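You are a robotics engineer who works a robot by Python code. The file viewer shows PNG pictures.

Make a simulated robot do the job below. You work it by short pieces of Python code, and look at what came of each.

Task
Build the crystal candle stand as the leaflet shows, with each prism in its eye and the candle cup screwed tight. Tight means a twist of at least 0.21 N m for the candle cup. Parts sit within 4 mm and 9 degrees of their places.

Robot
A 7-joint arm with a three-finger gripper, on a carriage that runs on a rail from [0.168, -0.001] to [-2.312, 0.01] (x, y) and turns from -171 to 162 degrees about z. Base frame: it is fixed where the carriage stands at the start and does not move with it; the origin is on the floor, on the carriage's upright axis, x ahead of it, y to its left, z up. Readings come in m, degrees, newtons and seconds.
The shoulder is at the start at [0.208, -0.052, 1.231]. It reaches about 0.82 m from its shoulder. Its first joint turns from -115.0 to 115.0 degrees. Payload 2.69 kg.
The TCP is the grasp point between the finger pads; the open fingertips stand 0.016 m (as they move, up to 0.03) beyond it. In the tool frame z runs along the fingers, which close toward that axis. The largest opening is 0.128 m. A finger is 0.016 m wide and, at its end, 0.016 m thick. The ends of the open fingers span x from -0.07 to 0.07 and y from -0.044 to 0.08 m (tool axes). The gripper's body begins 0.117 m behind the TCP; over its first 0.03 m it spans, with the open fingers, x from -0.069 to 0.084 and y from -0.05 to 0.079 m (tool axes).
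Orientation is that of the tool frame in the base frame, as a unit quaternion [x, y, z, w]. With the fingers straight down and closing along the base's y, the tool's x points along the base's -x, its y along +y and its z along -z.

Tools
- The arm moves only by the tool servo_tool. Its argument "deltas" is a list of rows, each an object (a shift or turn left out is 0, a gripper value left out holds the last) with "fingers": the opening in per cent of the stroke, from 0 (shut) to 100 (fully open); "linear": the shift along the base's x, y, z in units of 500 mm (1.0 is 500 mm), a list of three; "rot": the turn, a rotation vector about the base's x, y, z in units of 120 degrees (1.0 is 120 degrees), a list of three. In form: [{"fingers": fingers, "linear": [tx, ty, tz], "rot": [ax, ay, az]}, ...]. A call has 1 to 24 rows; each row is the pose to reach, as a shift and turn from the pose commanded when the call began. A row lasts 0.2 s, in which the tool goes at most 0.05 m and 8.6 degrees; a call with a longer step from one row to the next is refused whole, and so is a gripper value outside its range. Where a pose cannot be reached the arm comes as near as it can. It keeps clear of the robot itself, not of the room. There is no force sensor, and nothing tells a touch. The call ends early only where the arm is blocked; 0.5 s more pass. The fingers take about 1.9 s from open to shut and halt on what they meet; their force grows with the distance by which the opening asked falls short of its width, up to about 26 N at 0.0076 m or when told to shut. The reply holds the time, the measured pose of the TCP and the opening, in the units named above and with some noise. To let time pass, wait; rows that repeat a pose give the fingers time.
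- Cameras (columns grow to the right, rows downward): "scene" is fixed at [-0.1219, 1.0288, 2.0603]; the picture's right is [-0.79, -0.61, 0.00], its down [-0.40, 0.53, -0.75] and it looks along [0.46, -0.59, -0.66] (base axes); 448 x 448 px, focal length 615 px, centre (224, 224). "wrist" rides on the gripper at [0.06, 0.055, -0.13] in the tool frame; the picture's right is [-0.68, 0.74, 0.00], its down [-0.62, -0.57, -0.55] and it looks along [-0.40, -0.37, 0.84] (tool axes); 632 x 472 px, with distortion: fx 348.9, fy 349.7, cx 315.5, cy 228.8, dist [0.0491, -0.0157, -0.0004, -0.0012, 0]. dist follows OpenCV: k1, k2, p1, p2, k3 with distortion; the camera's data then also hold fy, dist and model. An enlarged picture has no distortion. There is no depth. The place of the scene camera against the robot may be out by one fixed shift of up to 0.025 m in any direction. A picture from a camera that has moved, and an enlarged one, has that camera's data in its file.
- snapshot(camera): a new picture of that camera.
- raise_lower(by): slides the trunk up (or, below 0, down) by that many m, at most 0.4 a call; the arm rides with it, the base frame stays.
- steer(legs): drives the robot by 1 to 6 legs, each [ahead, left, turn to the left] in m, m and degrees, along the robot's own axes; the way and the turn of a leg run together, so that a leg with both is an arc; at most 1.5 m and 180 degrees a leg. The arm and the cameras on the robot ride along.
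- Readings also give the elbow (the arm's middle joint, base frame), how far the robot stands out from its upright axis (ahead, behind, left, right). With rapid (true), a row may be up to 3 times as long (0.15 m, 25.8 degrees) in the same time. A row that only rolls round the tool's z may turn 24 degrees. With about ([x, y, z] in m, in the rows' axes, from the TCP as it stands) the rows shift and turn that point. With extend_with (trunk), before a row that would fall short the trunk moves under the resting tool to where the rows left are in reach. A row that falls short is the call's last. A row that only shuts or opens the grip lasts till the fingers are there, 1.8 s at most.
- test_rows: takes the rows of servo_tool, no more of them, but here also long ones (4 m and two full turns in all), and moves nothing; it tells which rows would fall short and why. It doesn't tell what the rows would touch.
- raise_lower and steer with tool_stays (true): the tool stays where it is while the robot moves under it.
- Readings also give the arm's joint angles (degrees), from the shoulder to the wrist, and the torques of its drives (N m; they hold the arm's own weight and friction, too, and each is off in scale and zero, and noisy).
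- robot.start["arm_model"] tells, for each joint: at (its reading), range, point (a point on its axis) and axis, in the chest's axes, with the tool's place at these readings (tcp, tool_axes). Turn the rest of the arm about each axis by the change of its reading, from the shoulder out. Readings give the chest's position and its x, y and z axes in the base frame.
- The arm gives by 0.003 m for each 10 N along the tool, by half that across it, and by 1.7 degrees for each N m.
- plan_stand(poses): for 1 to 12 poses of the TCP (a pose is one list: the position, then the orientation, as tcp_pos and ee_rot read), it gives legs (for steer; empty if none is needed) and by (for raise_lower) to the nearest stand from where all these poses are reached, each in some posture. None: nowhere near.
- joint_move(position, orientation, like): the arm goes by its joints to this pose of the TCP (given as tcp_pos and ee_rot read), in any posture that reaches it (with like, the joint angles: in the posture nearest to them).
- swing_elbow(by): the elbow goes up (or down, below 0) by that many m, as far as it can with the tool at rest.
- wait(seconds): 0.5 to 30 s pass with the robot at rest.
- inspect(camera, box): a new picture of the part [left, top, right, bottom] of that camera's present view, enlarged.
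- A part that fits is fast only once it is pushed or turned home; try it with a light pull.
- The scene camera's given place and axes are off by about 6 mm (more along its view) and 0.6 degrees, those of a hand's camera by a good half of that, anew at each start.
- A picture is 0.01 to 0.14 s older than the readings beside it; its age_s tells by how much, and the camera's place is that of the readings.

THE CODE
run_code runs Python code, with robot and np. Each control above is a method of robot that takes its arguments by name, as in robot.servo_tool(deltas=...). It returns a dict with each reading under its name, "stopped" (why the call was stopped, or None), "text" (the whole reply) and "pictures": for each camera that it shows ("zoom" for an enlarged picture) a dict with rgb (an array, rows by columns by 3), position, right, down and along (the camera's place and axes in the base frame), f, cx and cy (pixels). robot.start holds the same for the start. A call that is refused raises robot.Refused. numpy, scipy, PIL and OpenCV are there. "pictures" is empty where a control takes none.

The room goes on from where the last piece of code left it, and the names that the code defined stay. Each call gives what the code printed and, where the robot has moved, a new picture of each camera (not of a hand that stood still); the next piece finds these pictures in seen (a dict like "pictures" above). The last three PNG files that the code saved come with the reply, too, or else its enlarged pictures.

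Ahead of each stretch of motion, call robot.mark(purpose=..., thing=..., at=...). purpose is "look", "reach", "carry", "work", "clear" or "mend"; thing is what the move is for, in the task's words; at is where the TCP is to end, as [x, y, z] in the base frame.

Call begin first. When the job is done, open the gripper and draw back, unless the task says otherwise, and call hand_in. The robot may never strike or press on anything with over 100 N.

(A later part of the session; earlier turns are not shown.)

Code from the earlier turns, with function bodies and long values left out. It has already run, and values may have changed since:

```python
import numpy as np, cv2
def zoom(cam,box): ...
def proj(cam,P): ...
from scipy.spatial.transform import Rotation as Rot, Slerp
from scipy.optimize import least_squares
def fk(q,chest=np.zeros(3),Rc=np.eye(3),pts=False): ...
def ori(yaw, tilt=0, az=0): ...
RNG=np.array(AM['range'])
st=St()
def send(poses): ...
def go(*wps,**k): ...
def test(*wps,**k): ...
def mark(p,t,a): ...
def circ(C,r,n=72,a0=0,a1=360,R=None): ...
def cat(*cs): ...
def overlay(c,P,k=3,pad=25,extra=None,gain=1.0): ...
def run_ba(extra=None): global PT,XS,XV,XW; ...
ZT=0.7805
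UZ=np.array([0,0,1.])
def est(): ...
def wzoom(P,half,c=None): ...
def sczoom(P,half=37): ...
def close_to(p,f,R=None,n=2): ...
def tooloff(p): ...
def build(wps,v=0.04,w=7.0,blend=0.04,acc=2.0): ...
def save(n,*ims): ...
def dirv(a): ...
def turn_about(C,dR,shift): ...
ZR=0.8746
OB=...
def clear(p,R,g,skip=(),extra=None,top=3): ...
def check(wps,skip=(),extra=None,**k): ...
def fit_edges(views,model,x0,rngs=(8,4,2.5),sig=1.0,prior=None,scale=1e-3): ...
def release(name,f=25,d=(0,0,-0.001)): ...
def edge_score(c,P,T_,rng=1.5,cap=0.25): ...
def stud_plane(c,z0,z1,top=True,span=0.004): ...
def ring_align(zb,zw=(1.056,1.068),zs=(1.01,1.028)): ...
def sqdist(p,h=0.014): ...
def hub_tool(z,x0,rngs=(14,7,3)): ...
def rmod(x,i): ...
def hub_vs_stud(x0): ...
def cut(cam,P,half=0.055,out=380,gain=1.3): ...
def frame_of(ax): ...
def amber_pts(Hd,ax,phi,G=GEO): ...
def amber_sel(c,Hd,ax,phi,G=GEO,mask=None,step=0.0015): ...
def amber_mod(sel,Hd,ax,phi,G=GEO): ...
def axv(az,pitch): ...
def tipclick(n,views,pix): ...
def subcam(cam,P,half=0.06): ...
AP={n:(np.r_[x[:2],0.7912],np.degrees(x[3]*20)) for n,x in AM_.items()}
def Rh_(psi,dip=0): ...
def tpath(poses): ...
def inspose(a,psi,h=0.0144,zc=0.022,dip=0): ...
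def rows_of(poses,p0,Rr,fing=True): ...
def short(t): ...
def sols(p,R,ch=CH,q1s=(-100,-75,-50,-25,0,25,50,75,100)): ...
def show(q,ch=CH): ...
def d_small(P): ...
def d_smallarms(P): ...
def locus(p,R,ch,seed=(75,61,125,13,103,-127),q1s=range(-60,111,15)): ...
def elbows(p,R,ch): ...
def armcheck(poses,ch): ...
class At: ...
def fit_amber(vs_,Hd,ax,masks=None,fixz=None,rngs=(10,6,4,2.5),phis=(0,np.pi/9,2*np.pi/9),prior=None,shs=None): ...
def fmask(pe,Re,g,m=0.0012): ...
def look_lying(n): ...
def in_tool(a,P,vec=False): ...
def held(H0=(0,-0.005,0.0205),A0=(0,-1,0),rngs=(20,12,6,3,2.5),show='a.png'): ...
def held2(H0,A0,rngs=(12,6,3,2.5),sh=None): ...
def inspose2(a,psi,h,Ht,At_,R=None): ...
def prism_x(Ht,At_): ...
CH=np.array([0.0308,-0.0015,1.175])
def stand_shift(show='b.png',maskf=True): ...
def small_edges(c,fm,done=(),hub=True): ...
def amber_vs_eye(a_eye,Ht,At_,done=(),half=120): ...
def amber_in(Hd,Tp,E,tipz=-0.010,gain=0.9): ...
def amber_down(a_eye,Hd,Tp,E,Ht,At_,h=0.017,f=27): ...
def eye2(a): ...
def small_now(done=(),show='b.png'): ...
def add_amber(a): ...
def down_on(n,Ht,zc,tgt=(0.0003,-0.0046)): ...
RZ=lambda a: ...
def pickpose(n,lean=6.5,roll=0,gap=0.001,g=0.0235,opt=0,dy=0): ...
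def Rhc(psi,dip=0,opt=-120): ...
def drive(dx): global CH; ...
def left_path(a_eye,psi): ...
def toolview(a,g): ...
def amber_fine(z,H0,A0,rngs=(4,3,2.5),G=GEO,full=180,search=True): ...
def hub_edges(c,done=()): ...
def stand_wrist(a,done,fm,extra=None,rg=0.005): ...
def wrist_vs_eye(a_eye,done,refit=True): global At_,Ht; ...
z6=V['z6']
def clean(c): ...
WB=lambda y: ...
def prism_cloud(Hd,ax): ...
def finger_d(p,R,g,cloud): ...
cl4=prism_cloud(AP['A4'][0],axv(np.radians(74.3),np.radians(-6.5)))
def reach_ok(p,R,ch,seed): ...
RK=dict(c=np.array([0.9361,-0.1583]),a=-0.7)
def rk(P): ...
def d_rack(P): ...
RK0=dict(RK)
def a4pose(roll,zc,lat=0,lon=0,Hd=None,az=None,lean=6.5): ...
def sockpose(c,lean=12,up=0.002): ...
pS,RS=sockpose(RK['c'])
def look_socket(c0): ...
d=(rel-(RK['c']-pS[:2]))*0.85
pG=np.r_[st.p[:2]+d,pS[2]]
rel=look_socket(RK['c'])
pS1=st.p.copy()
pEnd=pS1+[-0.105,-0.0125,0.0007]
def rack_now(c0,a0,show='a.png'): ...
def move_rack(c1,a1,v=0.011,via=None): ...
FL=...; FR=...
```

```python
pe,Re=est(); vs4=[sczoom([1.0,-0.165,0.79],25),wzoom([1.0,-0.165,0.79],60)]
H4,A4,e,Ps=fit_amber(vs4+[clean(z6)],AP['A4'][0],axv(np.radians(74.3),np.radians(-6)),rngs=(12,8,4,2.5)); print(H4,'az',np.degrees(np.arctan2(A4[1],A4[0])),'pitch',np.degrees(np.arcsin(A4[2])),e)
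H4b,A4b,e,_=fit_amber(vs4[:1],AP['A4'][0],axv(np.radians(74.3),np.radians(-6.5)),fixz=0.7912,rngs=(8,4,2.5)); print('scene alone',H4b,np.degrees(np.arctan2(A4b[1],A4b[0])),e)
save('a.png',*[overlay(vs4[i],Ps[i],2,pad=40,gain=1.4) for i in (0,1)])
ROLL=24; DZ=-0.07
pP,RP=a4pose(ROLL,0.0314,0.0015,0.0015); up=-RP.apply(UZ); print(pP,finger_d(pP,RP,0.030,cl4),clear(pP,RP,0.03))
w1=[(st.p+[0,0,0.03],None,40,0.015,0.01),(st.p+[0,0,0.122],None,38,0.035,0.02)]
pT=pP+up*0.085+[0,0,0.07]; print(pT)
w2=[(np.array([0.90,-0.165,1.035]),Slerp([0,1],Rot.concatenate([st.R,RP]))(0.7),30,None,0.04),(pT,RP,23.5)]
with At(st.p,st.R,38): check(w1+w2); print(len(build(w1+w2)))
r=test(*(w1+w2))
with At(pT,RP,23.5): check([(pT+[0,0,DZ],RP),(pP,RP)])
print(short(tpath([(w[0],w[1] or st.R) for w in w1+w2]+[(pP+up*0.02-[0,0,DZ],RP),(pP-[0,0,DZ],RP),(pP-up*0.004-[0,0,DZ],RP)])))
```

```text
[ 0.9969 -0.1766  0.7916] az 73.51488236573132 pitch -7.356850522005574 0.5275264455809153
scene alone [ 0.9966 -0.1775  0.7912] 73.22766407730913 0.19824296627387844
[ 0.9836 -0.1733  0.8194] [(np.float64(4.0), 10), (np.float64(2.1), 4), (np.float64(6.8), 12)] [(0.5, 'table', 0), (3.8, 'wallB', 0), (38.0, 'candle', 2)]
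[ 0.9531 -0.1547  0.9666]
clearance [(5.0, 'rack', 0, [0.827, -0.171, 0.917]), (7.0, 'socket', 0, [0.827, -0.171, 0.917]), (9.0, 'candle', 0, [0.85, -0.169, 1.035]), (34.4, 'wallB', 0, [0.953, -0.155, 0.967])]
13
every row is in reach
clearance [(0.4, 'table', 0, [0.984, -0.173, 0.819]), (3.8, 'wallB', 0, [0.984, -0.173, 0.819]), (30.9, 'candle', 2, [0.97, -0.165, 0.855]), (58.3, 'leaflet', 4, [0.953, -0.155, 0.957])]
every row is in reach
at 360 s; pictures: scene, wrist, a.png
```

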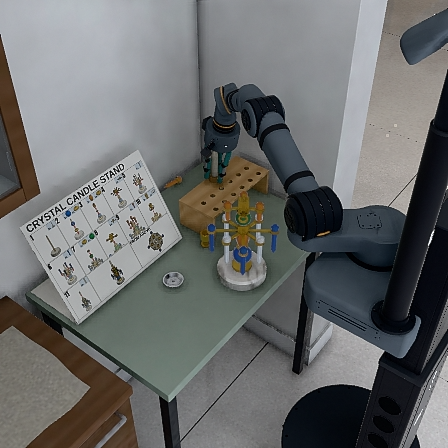

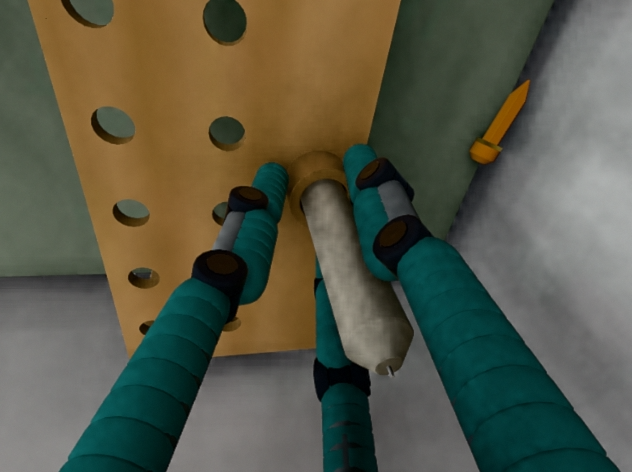

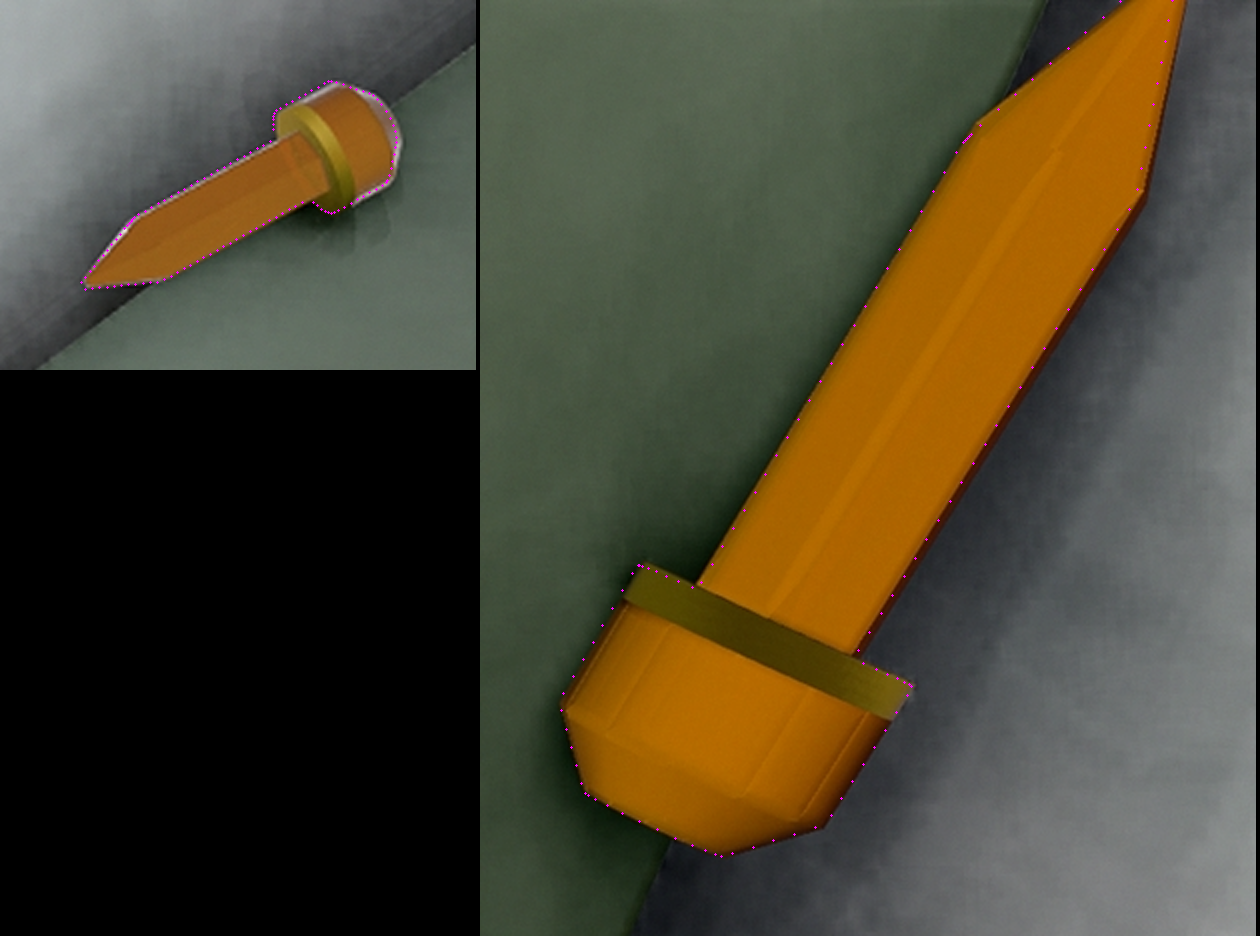

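```python
AP['A4']=(np.array([0.9969,-0.1772,0.7912]),73.6); cl4=prism_cloud(AP['A4'][0],axv(np.radians(73.6),np.radians(-6.5)))
pP,RP=a4pose(ROLL,0.0314,0.0015,0.0015); up=-RP.apply(UZ); pT=pP+up*0.085+[0,0,0.07]
release('rack',38,(0,0,0))
w1=[(st.p+[0,0,0.03],None,40,0.018,0.01),(st.p+[0,0,0.128],None,38,0.038,0.02)]
w2=[(np.array([0.90,-0.165,1.04]),Slerp([0,1],Rot.concatenate([st.R,RP]))(0.7),30,None,0.04),(pT,RP,23.5)]
mark('reach','amber prism 4',pP); check(w1+w2)
r=go(*(w1+w2),acc=1.5)
def trunk(dz):
    global CH
    c0=np.array(st.last['chest position']); t0=np.array(st.last['tcp_pos'])
    r=robot.raise_lower(by=dz); c1=np.array(r['chest position']); t1=np.array(r['tcp_pos']); print('moved',c1-c0,t1-t0,r['stopped'],'elbow',r['elbow'])
    st.p=st.p+[0,0,((c1-c0)*0.5+(t1-t0)*0.5)[2]]; st.last=r; CH=c1; return r
print(r['elbow']); r=trunk(DZ)
r=test((pP+up*0.02,RP),(pP,RP),(pP-up*0.003,RP))
if 'every row' in r['text']:
    r=go((pP+up*0.06,RP,None,None,0.01),(pP+up*0.02,RP,None,0.02),acc=1.5); print(r['elbow'])
    H,A_,a=look_lying('A4'); Ht=in_tool(a,H); print(RZ(-120).apply(Ht)*1000,RZ(-120).apply(in_tool(a,A_,True)),'by readings',RZ(-120).apply(tooloff(AP['A4'][0]))*1000)
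```

```text
t 361.1 tcp [ 0.8274 -0.1714  0.9131] err mm [ 0.6 -0.5 -0.1] rot err [0.02 0.47 0.02] grip 0.0492 stopped None
   q [-37.2, 68.7, 65.5, 51.6, -11.2, 61.1, -10.5] tau [-0.43, 0.63, -17.45, -5.75, 0.17, -0.3, -0.03] chest [0.1589, -0.0011, 1.176]
clearance [(5.6, 'rack', 0, [0.827, -0.171, 0.918]), (7.1, 'socket', 0, [0.827, -0.171, 0.918]), (10.3, 'candle', 0, [0.827, -0.171, 0.93]), (34.4, 'wallB', 0, [0.953, -0.154, 0.967])]
t 364.4 tcp [ 0.9519 -0.1566  0.9636] err mm [-1.2 -2.6 -3. ] rot err [ 0.25  0.15 -0.22] grip 0.0304 stopped None
   q [-26.3, 45.3, 72.9, 27.9, -24.5, 65.0, 44.5] tau [0.03, 0.16, -18.58, -6.46, -0.15, -0.68, -0.07] chest [0.1609, -0.0005, 1.1771]
[0.6305, -0.0198, 1.2283]
moved [-0.0007  0.0009 -0.071 ] [-0.0005  0.0003 -0.068 ] None elbow [0.6293, -0.0197, 1.1567]
every row is in reach
t 367.2 tcp [ 0.9749 -0.1717  0.8356] err mm [-1.3 -3.2 -2. ] rot err [ 0.23  0.31 -0.24] grip 0.0304 stopped None
   q [-12.1, 28.7, 82.3, 21.1, -25.1, 62.3, 48.8] tau [-0.67, 0.7, -18.78, -6.56, -0.1, -0.79, -0.09] chest [0.1605, 0.0004, 1.106]
[0.6506, -0.0441, 1.1093]
seen [ 0.9971 -0.1765  0.7913] d mm [0.2022 0.7099 0.0783] az 73.5 0.5590023999145568 tcp [ 0.9749 -0.1716  0.8353] cmd [ 0.9762 -0.1685  0.8376]
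[ 3.2549 -7.0313 48.6257] [-0.0476 -0.9988 -0.0089] by readings [ 3.0698 -6.4407 49.059 ]
at 367 s; pictures: scene, wrist, a.png
```

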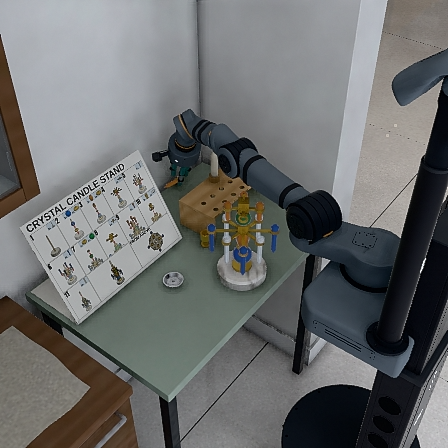

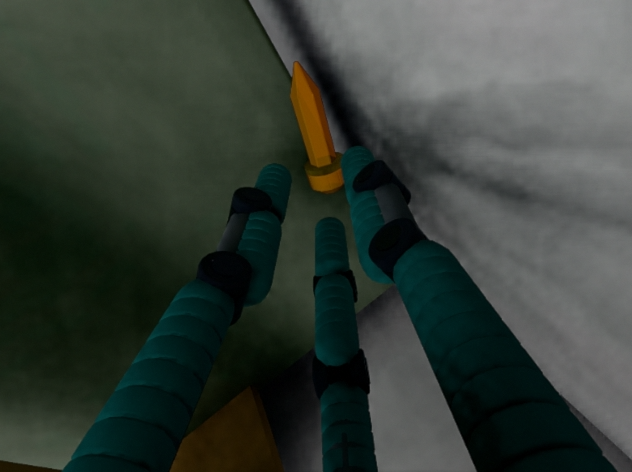

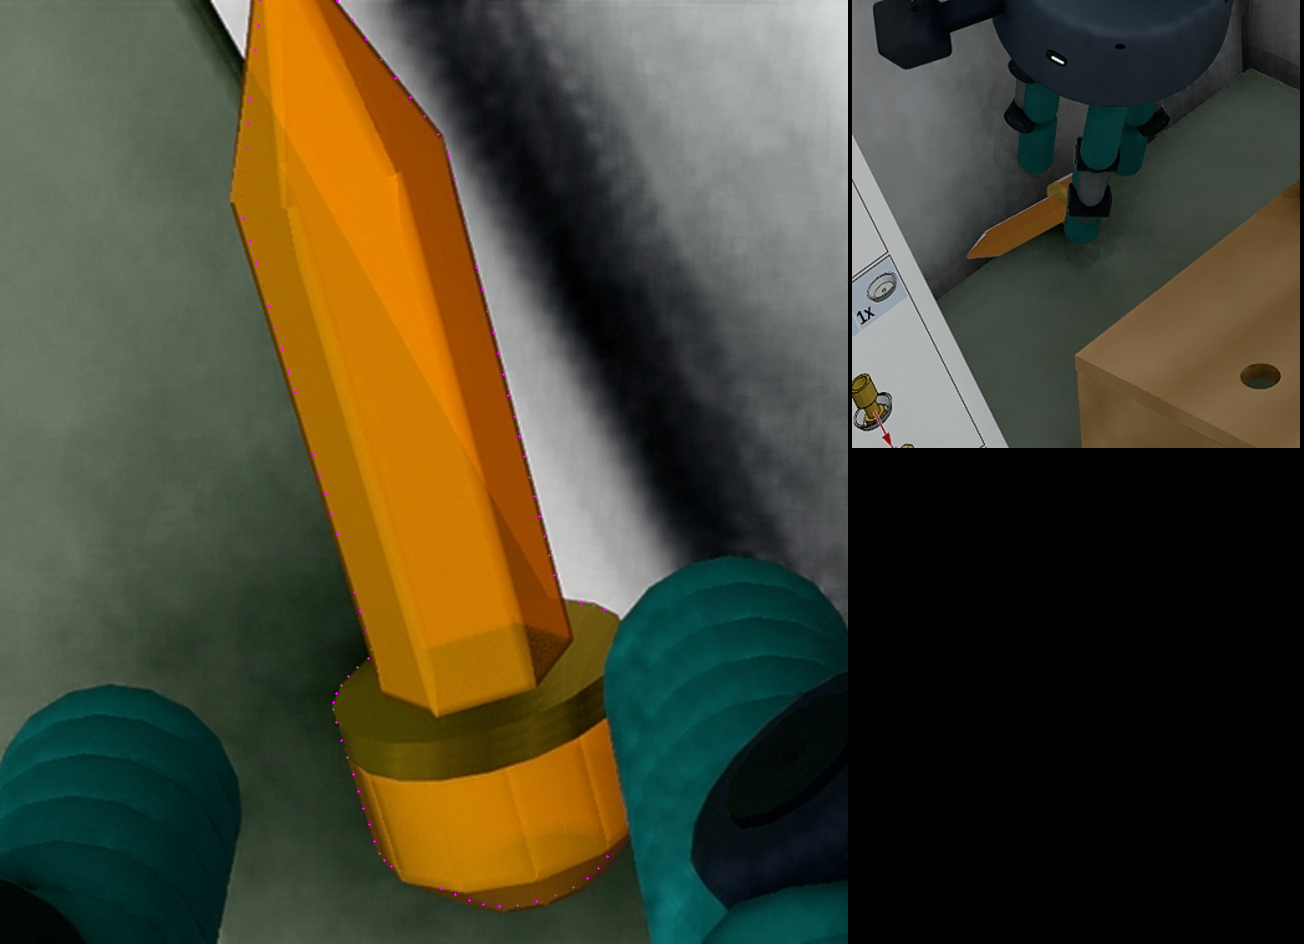

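```python
def stand_d(P):
    ks=['rod','small','smallarms']+[k for k in OB if k.startswith('am')]+['candle','bigarms']
    return np.minimum.reduce([OB[k](P) for k in ks])
def arm_d(q,ch):
    t,Rt,Pp=fk(q,ch,pts=True); s=np.linspace(0,1,25)[:,None]
    return round(1000*min(stand_d(Pp[2]+(Pp[3]-Pp[2])*s).min()-0.047,stand_d(Pp[3:4])[0]-0.066,stand_d(Pp[3]+(Pp[5]-Pp[3])*s).min()-0.047,stand_d(Pp[2:3])[0]-0.085))
def worst(p,R,ch=None,seed=None,q1s=range(-60,41,5)):
    ch=CH if ch is None else ch; seed=np.array(st.last['joint angles']) if seed is None else seed; Rm=R.as_matrix(); o=[]
    for q1 in q1s:
        def f(y):
            t,Rt=fk(np.r_[q1,y],ch); return np.r_[(t-p)*10,Rot.from_matrix(Rt@Rm.T).as_rotvec()*2]
        s=least_squares(f,np.clip(np.r_[seed[1]-(q1-seed[0])*1.3,seed[2],max(seed[3],35),seed[4:]],RNG[1:,0]+1,RNG[1:,1]-1),bounds=(RNG[1:,0],RNG[1:,1]),max_nfev=60)
        if np.abs(s.fun).max()<6e-3: o.append((q1,int(s.x[2]),arm_d(np.r_[q1,s.x],ch)))
    return o
q=st.last['joint angles']; print('now',arm_d(q,CH),fk(q,CH)[0]-st.last['tcp_pos'])
print('grasp',worst(pP,RP))
for x,y,az,roll,lean in ((0.975,-0.185,85,20,6.5),(0.955,-0.19,103,13,8),(0.94,-0.195,120,9.5,10),(0.935,-0.20,120,9,10),(0.945,-0.15,120,9,9)):
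    p,R=a4pose(roll,0.026,0,0,np.array([x,y,0.7912]),az,lean); print(x,y,az,roll,lean,clear(p,R,0.0265,top=3),worst(p,R))
b=zoom('scene',[190,110,320,240]); save('b.png',cv2.resize(b['rgb'],None,fx=2,fy=2))
```

```text
now 16 [-0.001  -0.0076 -0.0004]
grasp [(-5, 25, 22), (0, 32, 35), (5, 35, 42), (10, 36, 47), (15, 34, 51), (20, 31, 51), (25, 22, 40)]
0.975 -0.185 85 20 6.5 [(-1.3, 'table', 0), (19.5, 'candle', 2), (24.9, 'wallB', 0)] [(-5, 25, 29), (0, 33, 42), (5, 37, 50), (10, 39, 50), (15, 39, 50), (20, 37, 50), (25, 34, 50), (30, 26, 49)]
0.955 -0.19 103 13 8 [(1.2, 'table', 0), (15.9, 'candle', 2), (35.8, 'socket', 1)] [(10, 18, 43), (15, 21, 53), (20, 15, 54)]
0.94 -0.195 120 9.5 10 [(2.3, 'table', 0), (7.5, 'candle', 2), (25.3, 'rack', 1)] [(5, 26, 47), (10, 30, 57), (15, 32, 58), (20, 31, 58), (25, 26, 58), (30, 15, 55)]
0.935 -0.2 120 9 10 [(2.4, 'table', 0), (4.8, 'candle', 2), (21.6, 'rack', 1)] [(0, 15, 32), (5, 29, 50), (10, 33, 58), (15, 34, 58), (20, 33, 58), (25, 30, 58), (30, 22, 57)]
0.945 -0.15 120 9 9 [(2.6, 'table', 0), (19.5, 'candle', 2), (31.6, 'rack', 1)] [(0, 24, 34), (5, 30, 44), (10, 32, 51), (15, 32, 56), (20, 28, 60), (25, 19, 50)]
at 367 s; pictures: b.png
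```

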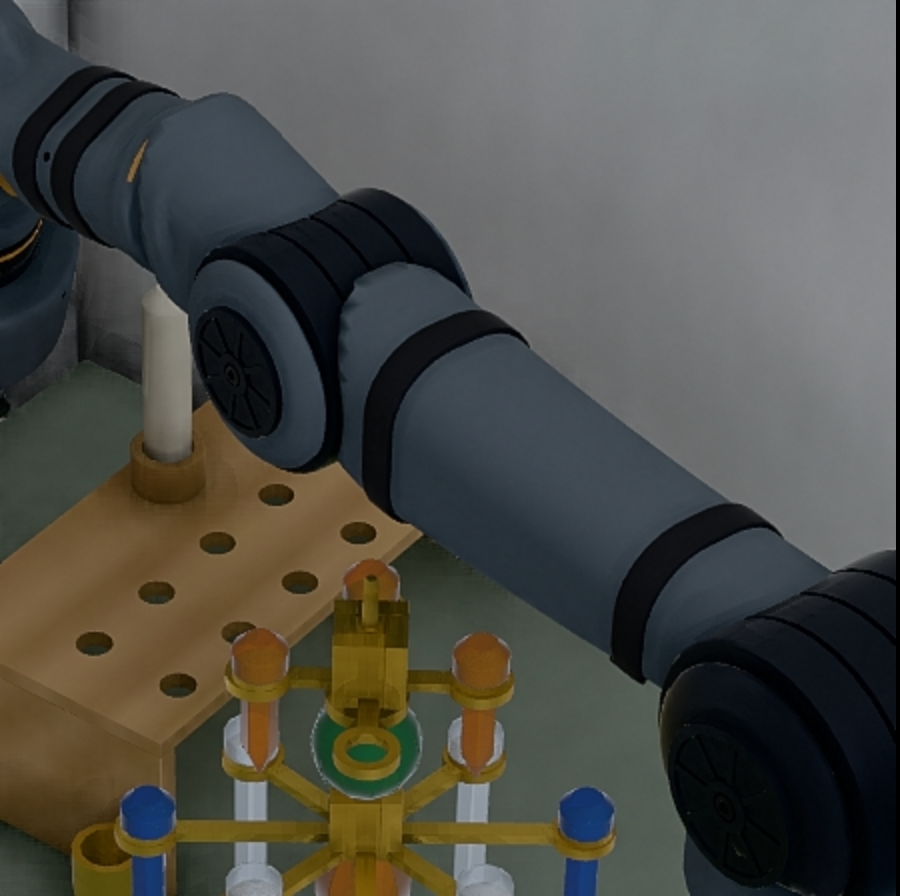

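```python
def a4_look(H0=None,A0=None):
    pe,Re=est(); Hd,az=AP['A4']; Hd=Hd if H0 is None else H0; ax=axv(np.radians(az),np.radians(-6.5)) if A0 is None else A0
    a=wzoom(Hd+ax*0.02,100); t=toolview(a,st.last['grip_width']); Hh=in_tool(a,Hd); Aa=in_tool(a,ax,True)
    H1,A1_,e,Ps=fit_amber([t],Hh,Aa,[t['fm']],rngs=(20,12,6,3),prior=lambda x:np.r_[(x[2]-Hh[2])/0.0003,x[3]/0.0005,x[4]/0.002])
    (H2,A2_,ph,_),e2,Pp=amber_fine(t,H1,A1_,rngs=(5,3,2.5),full=130)
    print('rough',(RZ(-120).apply(H1)*1000).round(2),'fine',(RZ(-120).apply(H2)*1000).round(2),RZ(-120).apply(A2_).round(3),round(e2,2),'by readings',(RZ(-120).apply(Re.inv().apply(Hd-pe))*1000).round(2))
    print('fingers',finger_d(np.zeros(3),Rot.identity(),st.last['grip_width'],prism_cloud(H2,A2_)),'tcp',pe,clear(pe,Re,st.last['grip_width']))
    save('a.png',overlay(t,Pp,2,pad=110,gain=1.5),cv2.resize(sczoom(Hd,25)['rgb'],None,fx=2,fy=2,interpolation=cv2.INTER_CUBIC)); return H2,A2_
H2,A2_=a4_look()
Rb=st.R*RZ(120); ha=RZ(-120).apply(H2)*0.5+np.array([0.0031,-0.0065,0.049])*0.5
d=Rb.apply([(ha[0]-0.0015)*0.8,(ha[1]+0.0033)*0.8,ha[2]-0.0314-0.005])
go((st.p+d*0.5+Rb.apply([(ha[0]-0.0015)*0.4,(ha[1]+0.0033)*0.4,0]),None,None,0.007),(st.p+d,None,None,0.005),blend=0.002,acc=1.0); print(st.last['elbow'],arm_d(st.last['joint angles'],CH))
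H2,A2_=a4_look()
```

```text
rough [ 3.33 -7.28 48.19] fine [ 3.56 -8.16 45.71] [-0.058 -0.998 -0.001] 0.21 by readings [ 3.07 -6.44 49.06]
fingers [(np.float64(9.1), 54), (np.float64(14.2), 41), (np.float64(13.7), 44)] tcp [ 0.9749 -0.1716  0.8353] [(12.4, 'wallB', 0), (16.3, 'table', 0), (31.5, 'candle', 2)]
t 368.2 tcp [ 0.9814 -0.1706  0.8247] err mm [-1.1 -2.3 -3.2] rot err [ 0.23  0.31 -0.24] grip 0.0304 stopped None
   q [-6.6, 21.3, 84.2, 19.3, -26.1, 62.6, 50.9] tau [0.36, -0.07, -18.26, -6.52, -0.16, -0.79, -0.06] chest [0.1605, 0.0003, 1.106]
[0.657, -0.052, 1.102] 18
rough [ 1.84 -3.27 35.58] fine [ 1.96 -3.69 34.49] [-0.059 -0.998 -0.003] 0.25 by readings [ 1.96 -1.86 36.85]
fingers [(np.float64(4.5), 21), (np.float64(3.5), 25), (np.float64(8.0), 21)] tcp [ 0.9817 -0.1703  0.8241] [(5.2, 'table', 0), (5.6, 'wallB', 0), (38.4, 'candle', 2)]
at 368 s; pictures: scene, wrist, a.png
```

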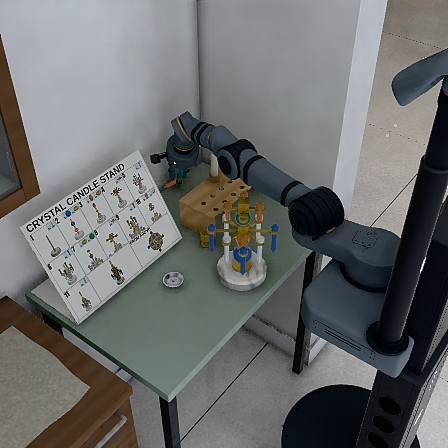

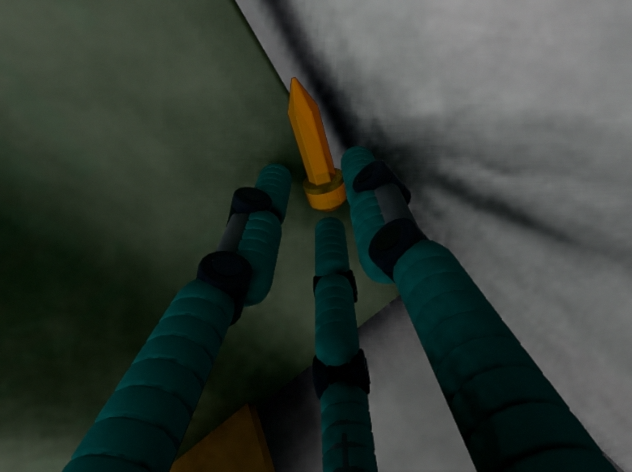

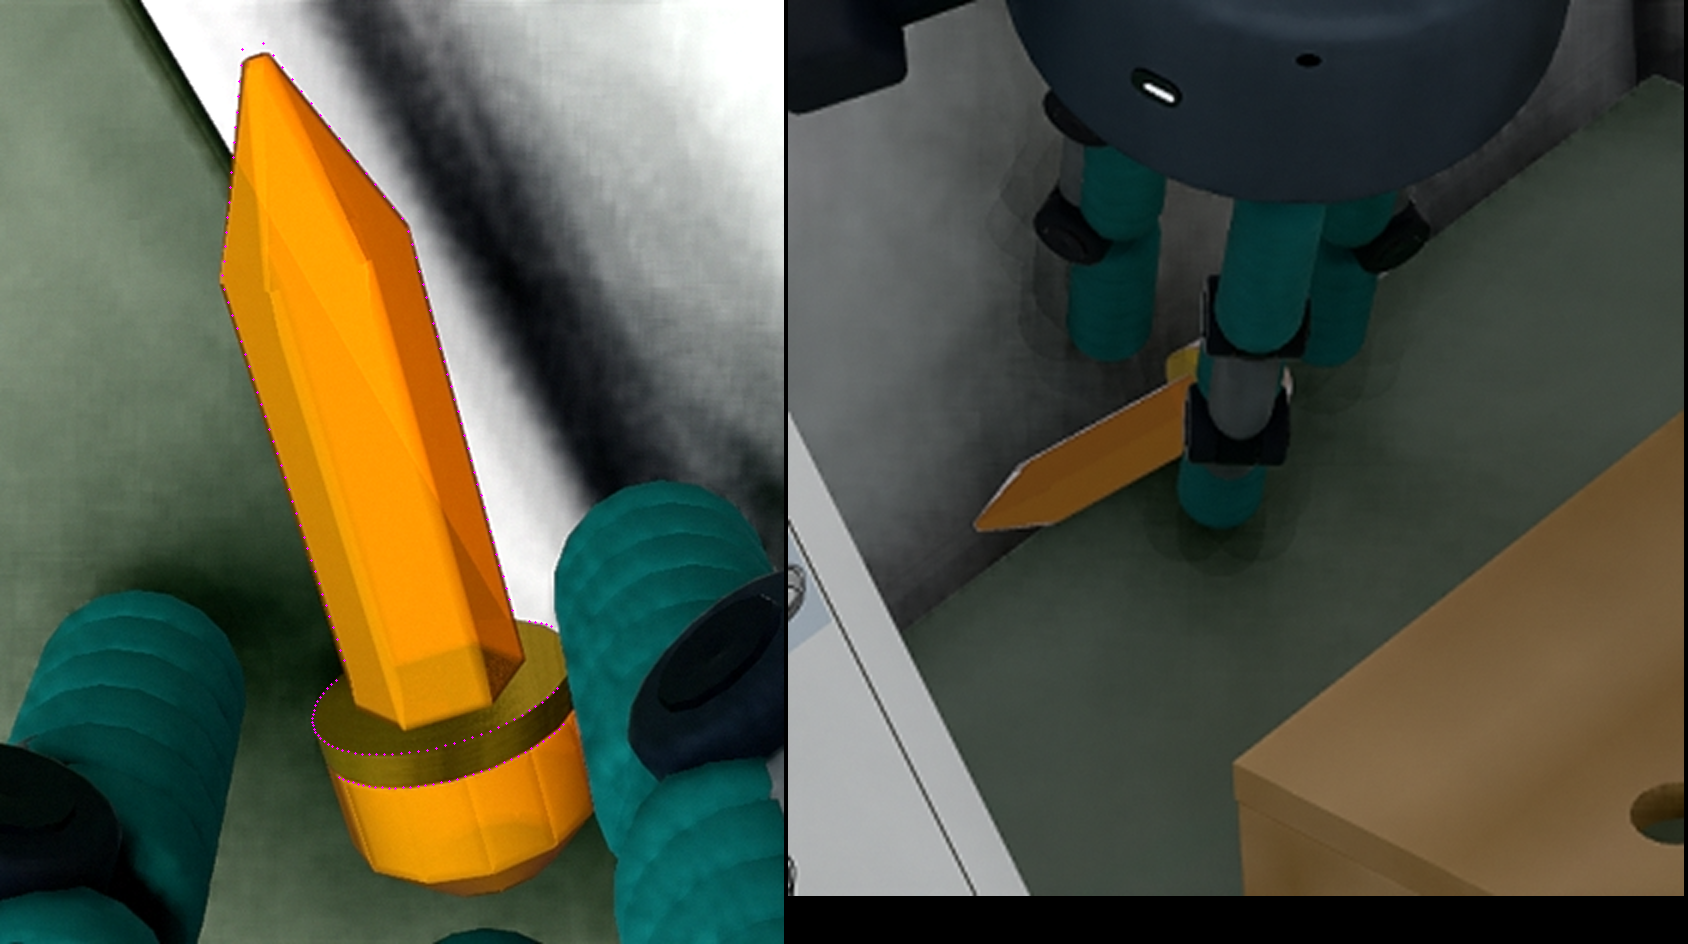

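```python
Rb=st.R*RZ(120); p=st.p.copy()
send([(p+Rb.apply([0.0004,0.0012,0.0015]),st.R,st.f),(p+Rb.apply([0.0005,0.0012,0.0035]),st.R,st.f),(p+Rb.apply([0.0005,0.0012,0.005]),st.R,21.0)]); print(st.last['elbow'],arm_d(st.last['joint angles'],CH))
H2,A2_=a4_look()
```

```text
t 369.3 tcp [ 0.983  -0.1716  0.8212] err mm [-1.3 -1.  -2.5] rot err [ 0.22  0.17 -0.07] grip 0.0273 stopped None
   q [-5.1, 19.5, 84.9, 18.9, -26.1, 62.3, 51.2] tau [-0.36, 0.48, -18.7, -6.41, -0.2, -0.73, -0.05] chest [0.1604, 0.0004, 1.106]
[0.6545, -0.0532, 1.0972] 17
rough [ 1.82 -4.74 32.1 ] fine [ 2.11 -5.71 29.94] [-0.057 -0.998 -0.012] 0.18 by readings [ 2.13 -2.87 33.12]
fingers [(np.float64(0.3), 18), (np.float64(3.0), 0), (np.float64(4.4), 8)] tcp [ 0.9824 -0.1721  0.8208] [(2.6, 'table', 0), (6.3, 'wallB', 0), (38.1, 'candle', 2)]
at 369 s; pictures: scene, wrist, a.png
```

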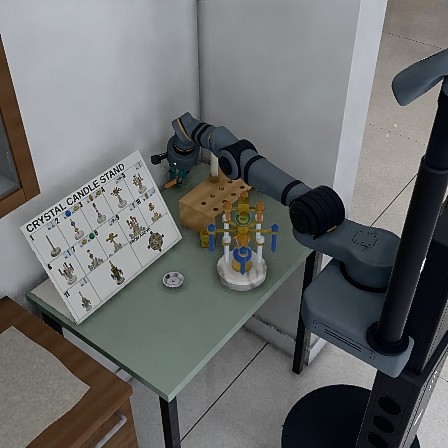

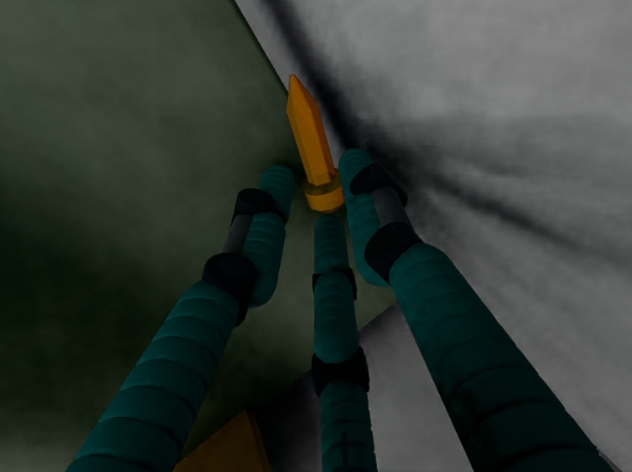

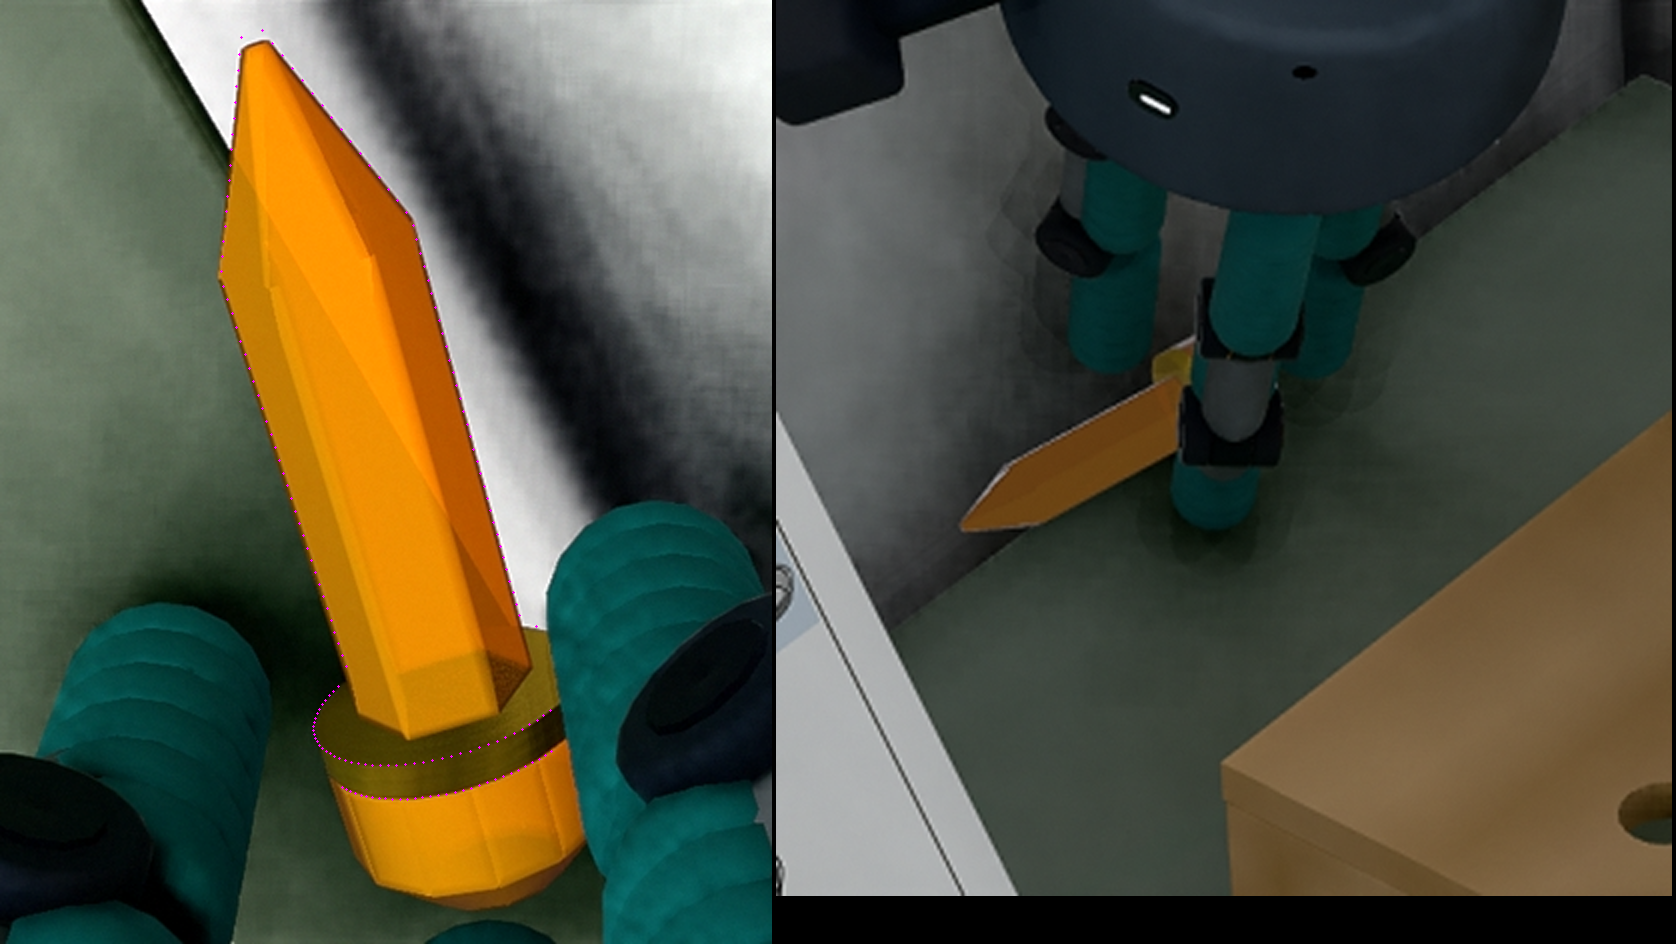

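```python
Rb=st.R*RZ(120); p=st.p.copy(); p1=p+Rb.apply([0.0011,0.0,0.0038])
send([(p+Rb.apply([0.0011,0.0,0.002]),st.R,st.f),(p1,st.R,st.f),(p1,st.R,15.0)]); print(st.last['elbow'],arm_d(st.last['joint angles'],CH))
H2,A2_=a4_look()
```

```text
t 371.0 tcp [ 0.9856 -0.1729  0.8186] err mm [-1.  -1.1 -2.1] rot err [ 0.22  0.17 -0.07] grip 0.0239 stopped None
   q [-2.0, 15.7, 85.6, 18.1, -26.6, 62.6, 52.1] tau [-0.35, 0.89, -18.65, -5.95, -0.17, -0.72, -0.08] chest [0.1604, 0.0004, 1.106]
[0.6542, -0.0576, 1.0937] 16
rough [ 1.6  -5.62 28.07] fine [ 1.96 -6.55 26.47] [ 0.074 -0.997  0.003] 0.16 by readings [ 0.62 -2.62 29.07]
fingers [(np.float64(-1.3), 0), (np.float64(2.5), 2), (np.float64(1.3), 10)] tcp [ 0.9853 -0.1731  0.8177] [(0.4, 'table', 0), (5.1, 'wallB', 0), (41.2, 'candle', 2)]
at 371 s; pictures: scene, wrist, a.png
```

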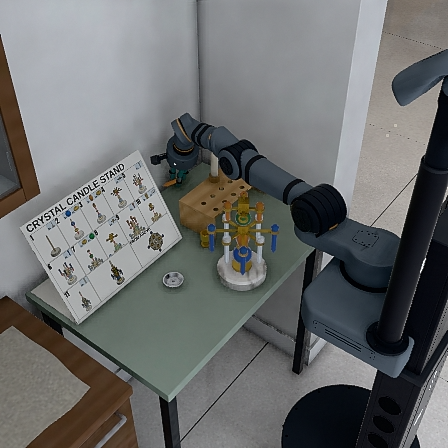

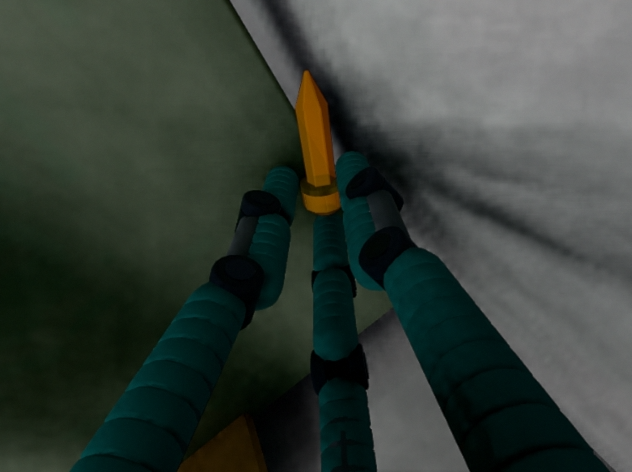

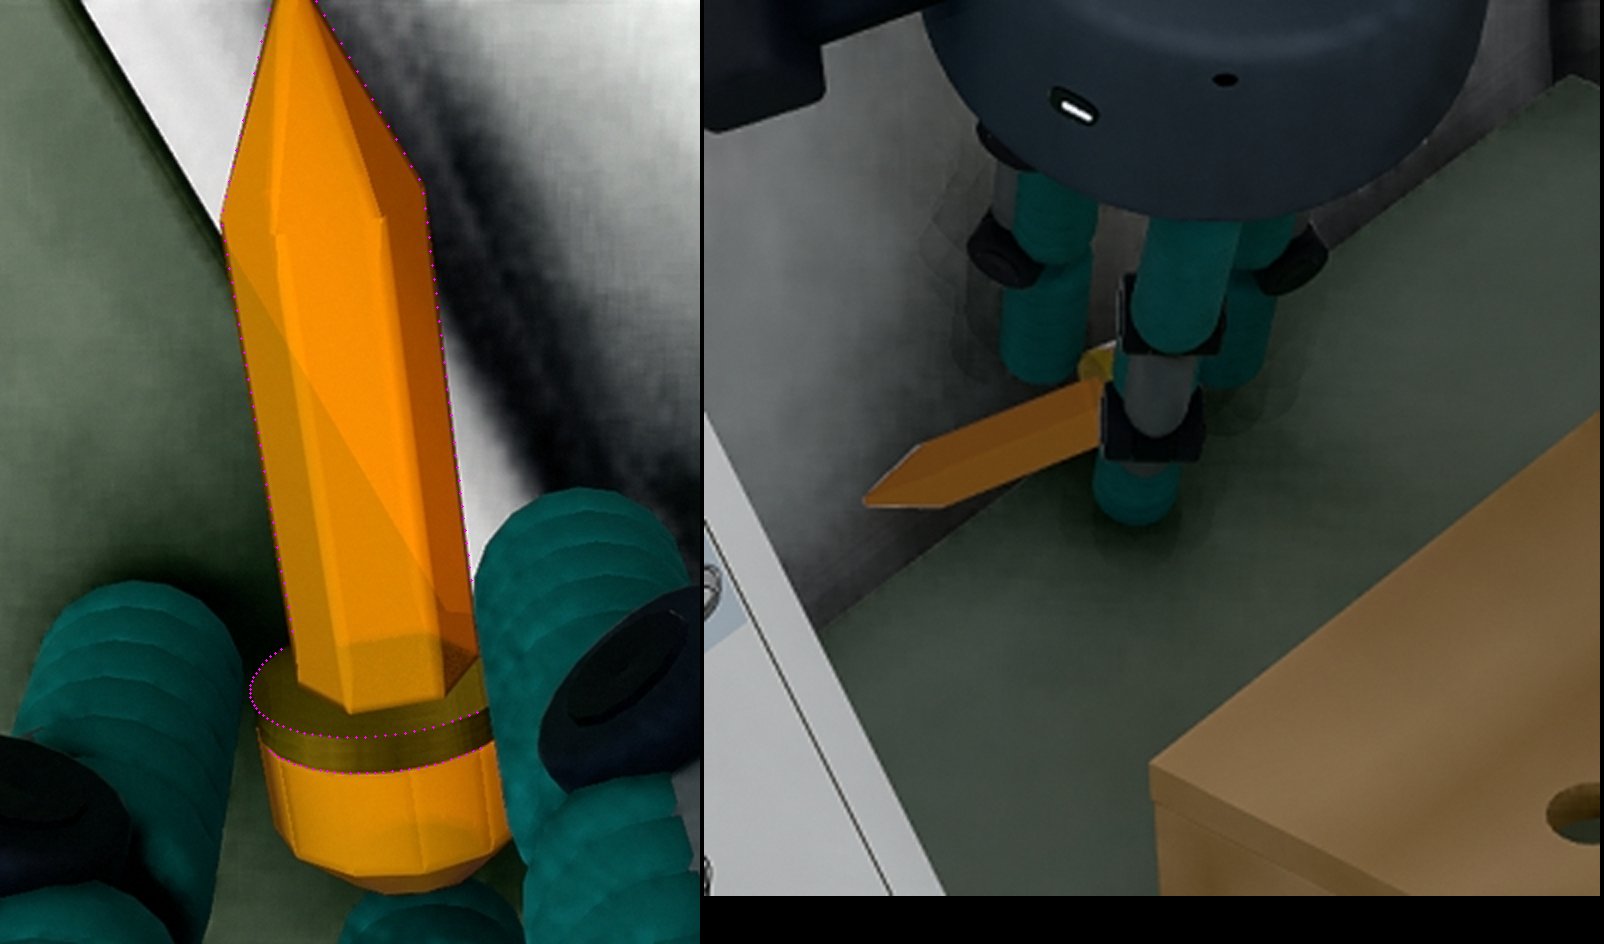

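```python
RC=RZ(0.45).as_matrix()
def arm_d(q,ch):
    t,Rt,Pp=fk(q,ch,RC,pts=True); s=np.linspace(0,1,25)[:,None]
    return round(1000*min(stand_d(Pp[2]+(Pp[3]-Pp[2])*s).min()-0.047,stand_d(Pp[3:4])[0]-0.066,stand_d(Pp[3]+(Pp[5]-Pp[3])*s).min()-0.047,stand_d(Pp[2:3])[0]-0.085))
def worst(p,R,ch=None,seed=None,q1s=range(-60,41,4)):
    ch=CH if ch is None else ch; seed=np.array(st.last['joint angles']) if seed is None else seed; Rm=R.as_matrix(); o=[]
    for q1 in q1s:
        def f(y):
            t,Rt=fk(np.r_[q1,y],ch,RC); return np.r_[(t-p)*10,Rot.from_matrix(Rt@Rm.T).as_rotvec()*2]
        s=least_squares(f,np.clip(np.r_[seed[1]-(q1-seed[0])*1.3,seed[2]-5,max(seed[3],35),seed[4:]],RNG[1:,0]+1,RNG[1:,1]-1),bounds=(RNG[1:,0],RNG[1:,1]),max_nfev=60)
        if np.abs(s.fun).max()<8e-3: o.append((q1,int(s.x[2]),arm_d(np.r_[q1,s.x],ch)))
    return o
q=st.last['joint angles']; print(arm_d(q,CH),fk(q,CH,RC)[0]-st.last['tcp_pos'],fk(q,CH,RC,pts=True)[2][3],st.last['elbow'])
pe,Re=est(); OFFS=st.p-pe; print('offset',OFFS*1000); print('now',worst(pe,Re))
HtS=RZ(120).apply([0.0015,-0.0055,0.028]); AtS=RZ(120).apply([0.074,-0.997,0.003]); Hnow=pe+Re.apply(HtS); print(Hnow,Re.apply(AtS))
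def dragpose(x,y,az,roll,lean,dz=0.0008):
    R=Rot.from_rotvec(dirv(az)*np.radians(-roll))*ori(az+90,lean,az+180)*RZ(-120); return np.array([x,y,Hnow[2]+dz])-R.apply(HtS),R
DP=[dragpose(0.985,-0.178,78,22.5,6.5),dragpose(0.965,-0.178,98,16.5,7),dragpose(0.947,-0.172,120,11,7)]
for p,R in DP:
    A_=R.apply(AtS); Hh=p+R.apply(HtS); print(p.round(4),'pitch',np.degrees(np.arcsin(A_[2])).round(1),'cone base over table',((Hh+A_*0.0355)[2]-0.0065-ZT).round(4),clear(p,R,0.024,top=3),worst(p,R))
```

```text
15 [-0.0008 -0.0015 -0.0015] [ 0.6584 -0.0587  1.0931] [0.6542, -0.0576, 1.0937]
offset [1.2676 1.3045 3.011 ]
now [(-4, 15, 9), (0, 24, 25), (4, 28, 33), (8, 30, 38), (12, 30, 42), (16, 28, 45), (20, 23, 39), (24, 15, 30)]
[ 0.9982 -0.1745  0.7922] [ 0.3924  0.9164 -0.0756]
[ 0.9725 -0.1777  0.8187] pitch -4.5 cone base over table 0.0032 [(1.6, 'table', 0), (18.3, 'wallB', 0), (26.0, 'candle', 2)] [(-8, 28, 25), (-4, 34, 36), (0, 38, 44), (4, 41, 49), (8, 42, 54), (12, 42, 55), (16, 42, 55), (20, 40, 55), (24, 37, 55), (28, 32, 55), (32, 24, 50)]
[ 0.9559 -0.1814  0.8199] pitch -5.6 cone base over table 0.0025 [(3.9, 'table', 0), (14.5, 'candle', 2), (36.4, 'socket', 2)] [(-4, 15, 22), (0, 29, 40), (4, 33, 49), (8, 36, 55), (12, 37, 57), (16, 37, 57), (20, 36, 57), (24, 34, 56), (28, 29, 56), (32, 17, 54)]
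[ 0.942  -0.1772  0.8207] pitch -6.2 cone base over table 0.0022 [(6.2, 'table', 0), (12.0, 'candle', 2), (31.9, 'socket', 1)] [(8, 15, 39), (12, 15, 45), (16, 19, 54), (20, 15, 57)]
at 371 s; pictures: none, as the robot has not moved
```

```python
DP=[dragpose(0.985,-0.176,78,22.5,6.5,0.0005),dragpose(0.966,-0.170,98,16.5,7,0.0003),dragpose(0.948,-0.160,120,11,7.5,0.0)]
wd=[(p+OFFS,R,None,0.005,0.004) for p,R in DP]
print(clear(*DP[2],0.024),worst(*DP[2]))
r=test(*wd)
if 'every row' in r['text']:
    mark('work','amber prism 4 (draw it in from the edge)',DP[2][0]); r=go(*wd,w=4.5,acc=1.5); print(r['elbow'],arm_d(r['joint angles'],CH))
    pe,Re=est(); H2,A2_=a4_look(pe+Re.apply(HtS),Re.apply(AtS))
```

```text
[(5.3, 'table', 0), (13.3, 'candle', 2), (32.5, 'socket', 1)] [(4, 22, 38), (8, 27, 48), (12, 29, 55), (16, 29, 60), (20, 27, 62), (24, 22, 61)]
every row is in reach
t 374.4 tcp [ 0.9422 -0.1668  0.8207] err mm [-2.  -3.1 -2.2] rot err [-0.35  0.29 -0.02] grip 0.0234 stopped None
   q [8.3, 7.7, 79.9, 25.6, -17.8, 72.6, -5.8] tau [0.02, 0.58, -18.32, -6.17, 0.09, -0.32, -0.04] chest [0.1605, 0.0003, 1.106]
[0.6549, -0.0985, 1.1235] 47
rough [ 1.64 -6.11 27.38] fine [ 1.81 -6.61 26.53] [ 0.079 -0.997  0.003] 0.33 by readings [ 1.5 -5.5 28. ]
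fingers [(np.float64(-1.4), 0), (np.float64(2.3), 0), (np.float64(0.9), 0)] tcp [ 0.9416 -0.1673  0.8205] [(6.1, 'table', 0), (13.2, 'candle', 2), (32.1, 'socket', 1)]
at 374 s; pictures: scene, wrist, a.png
```

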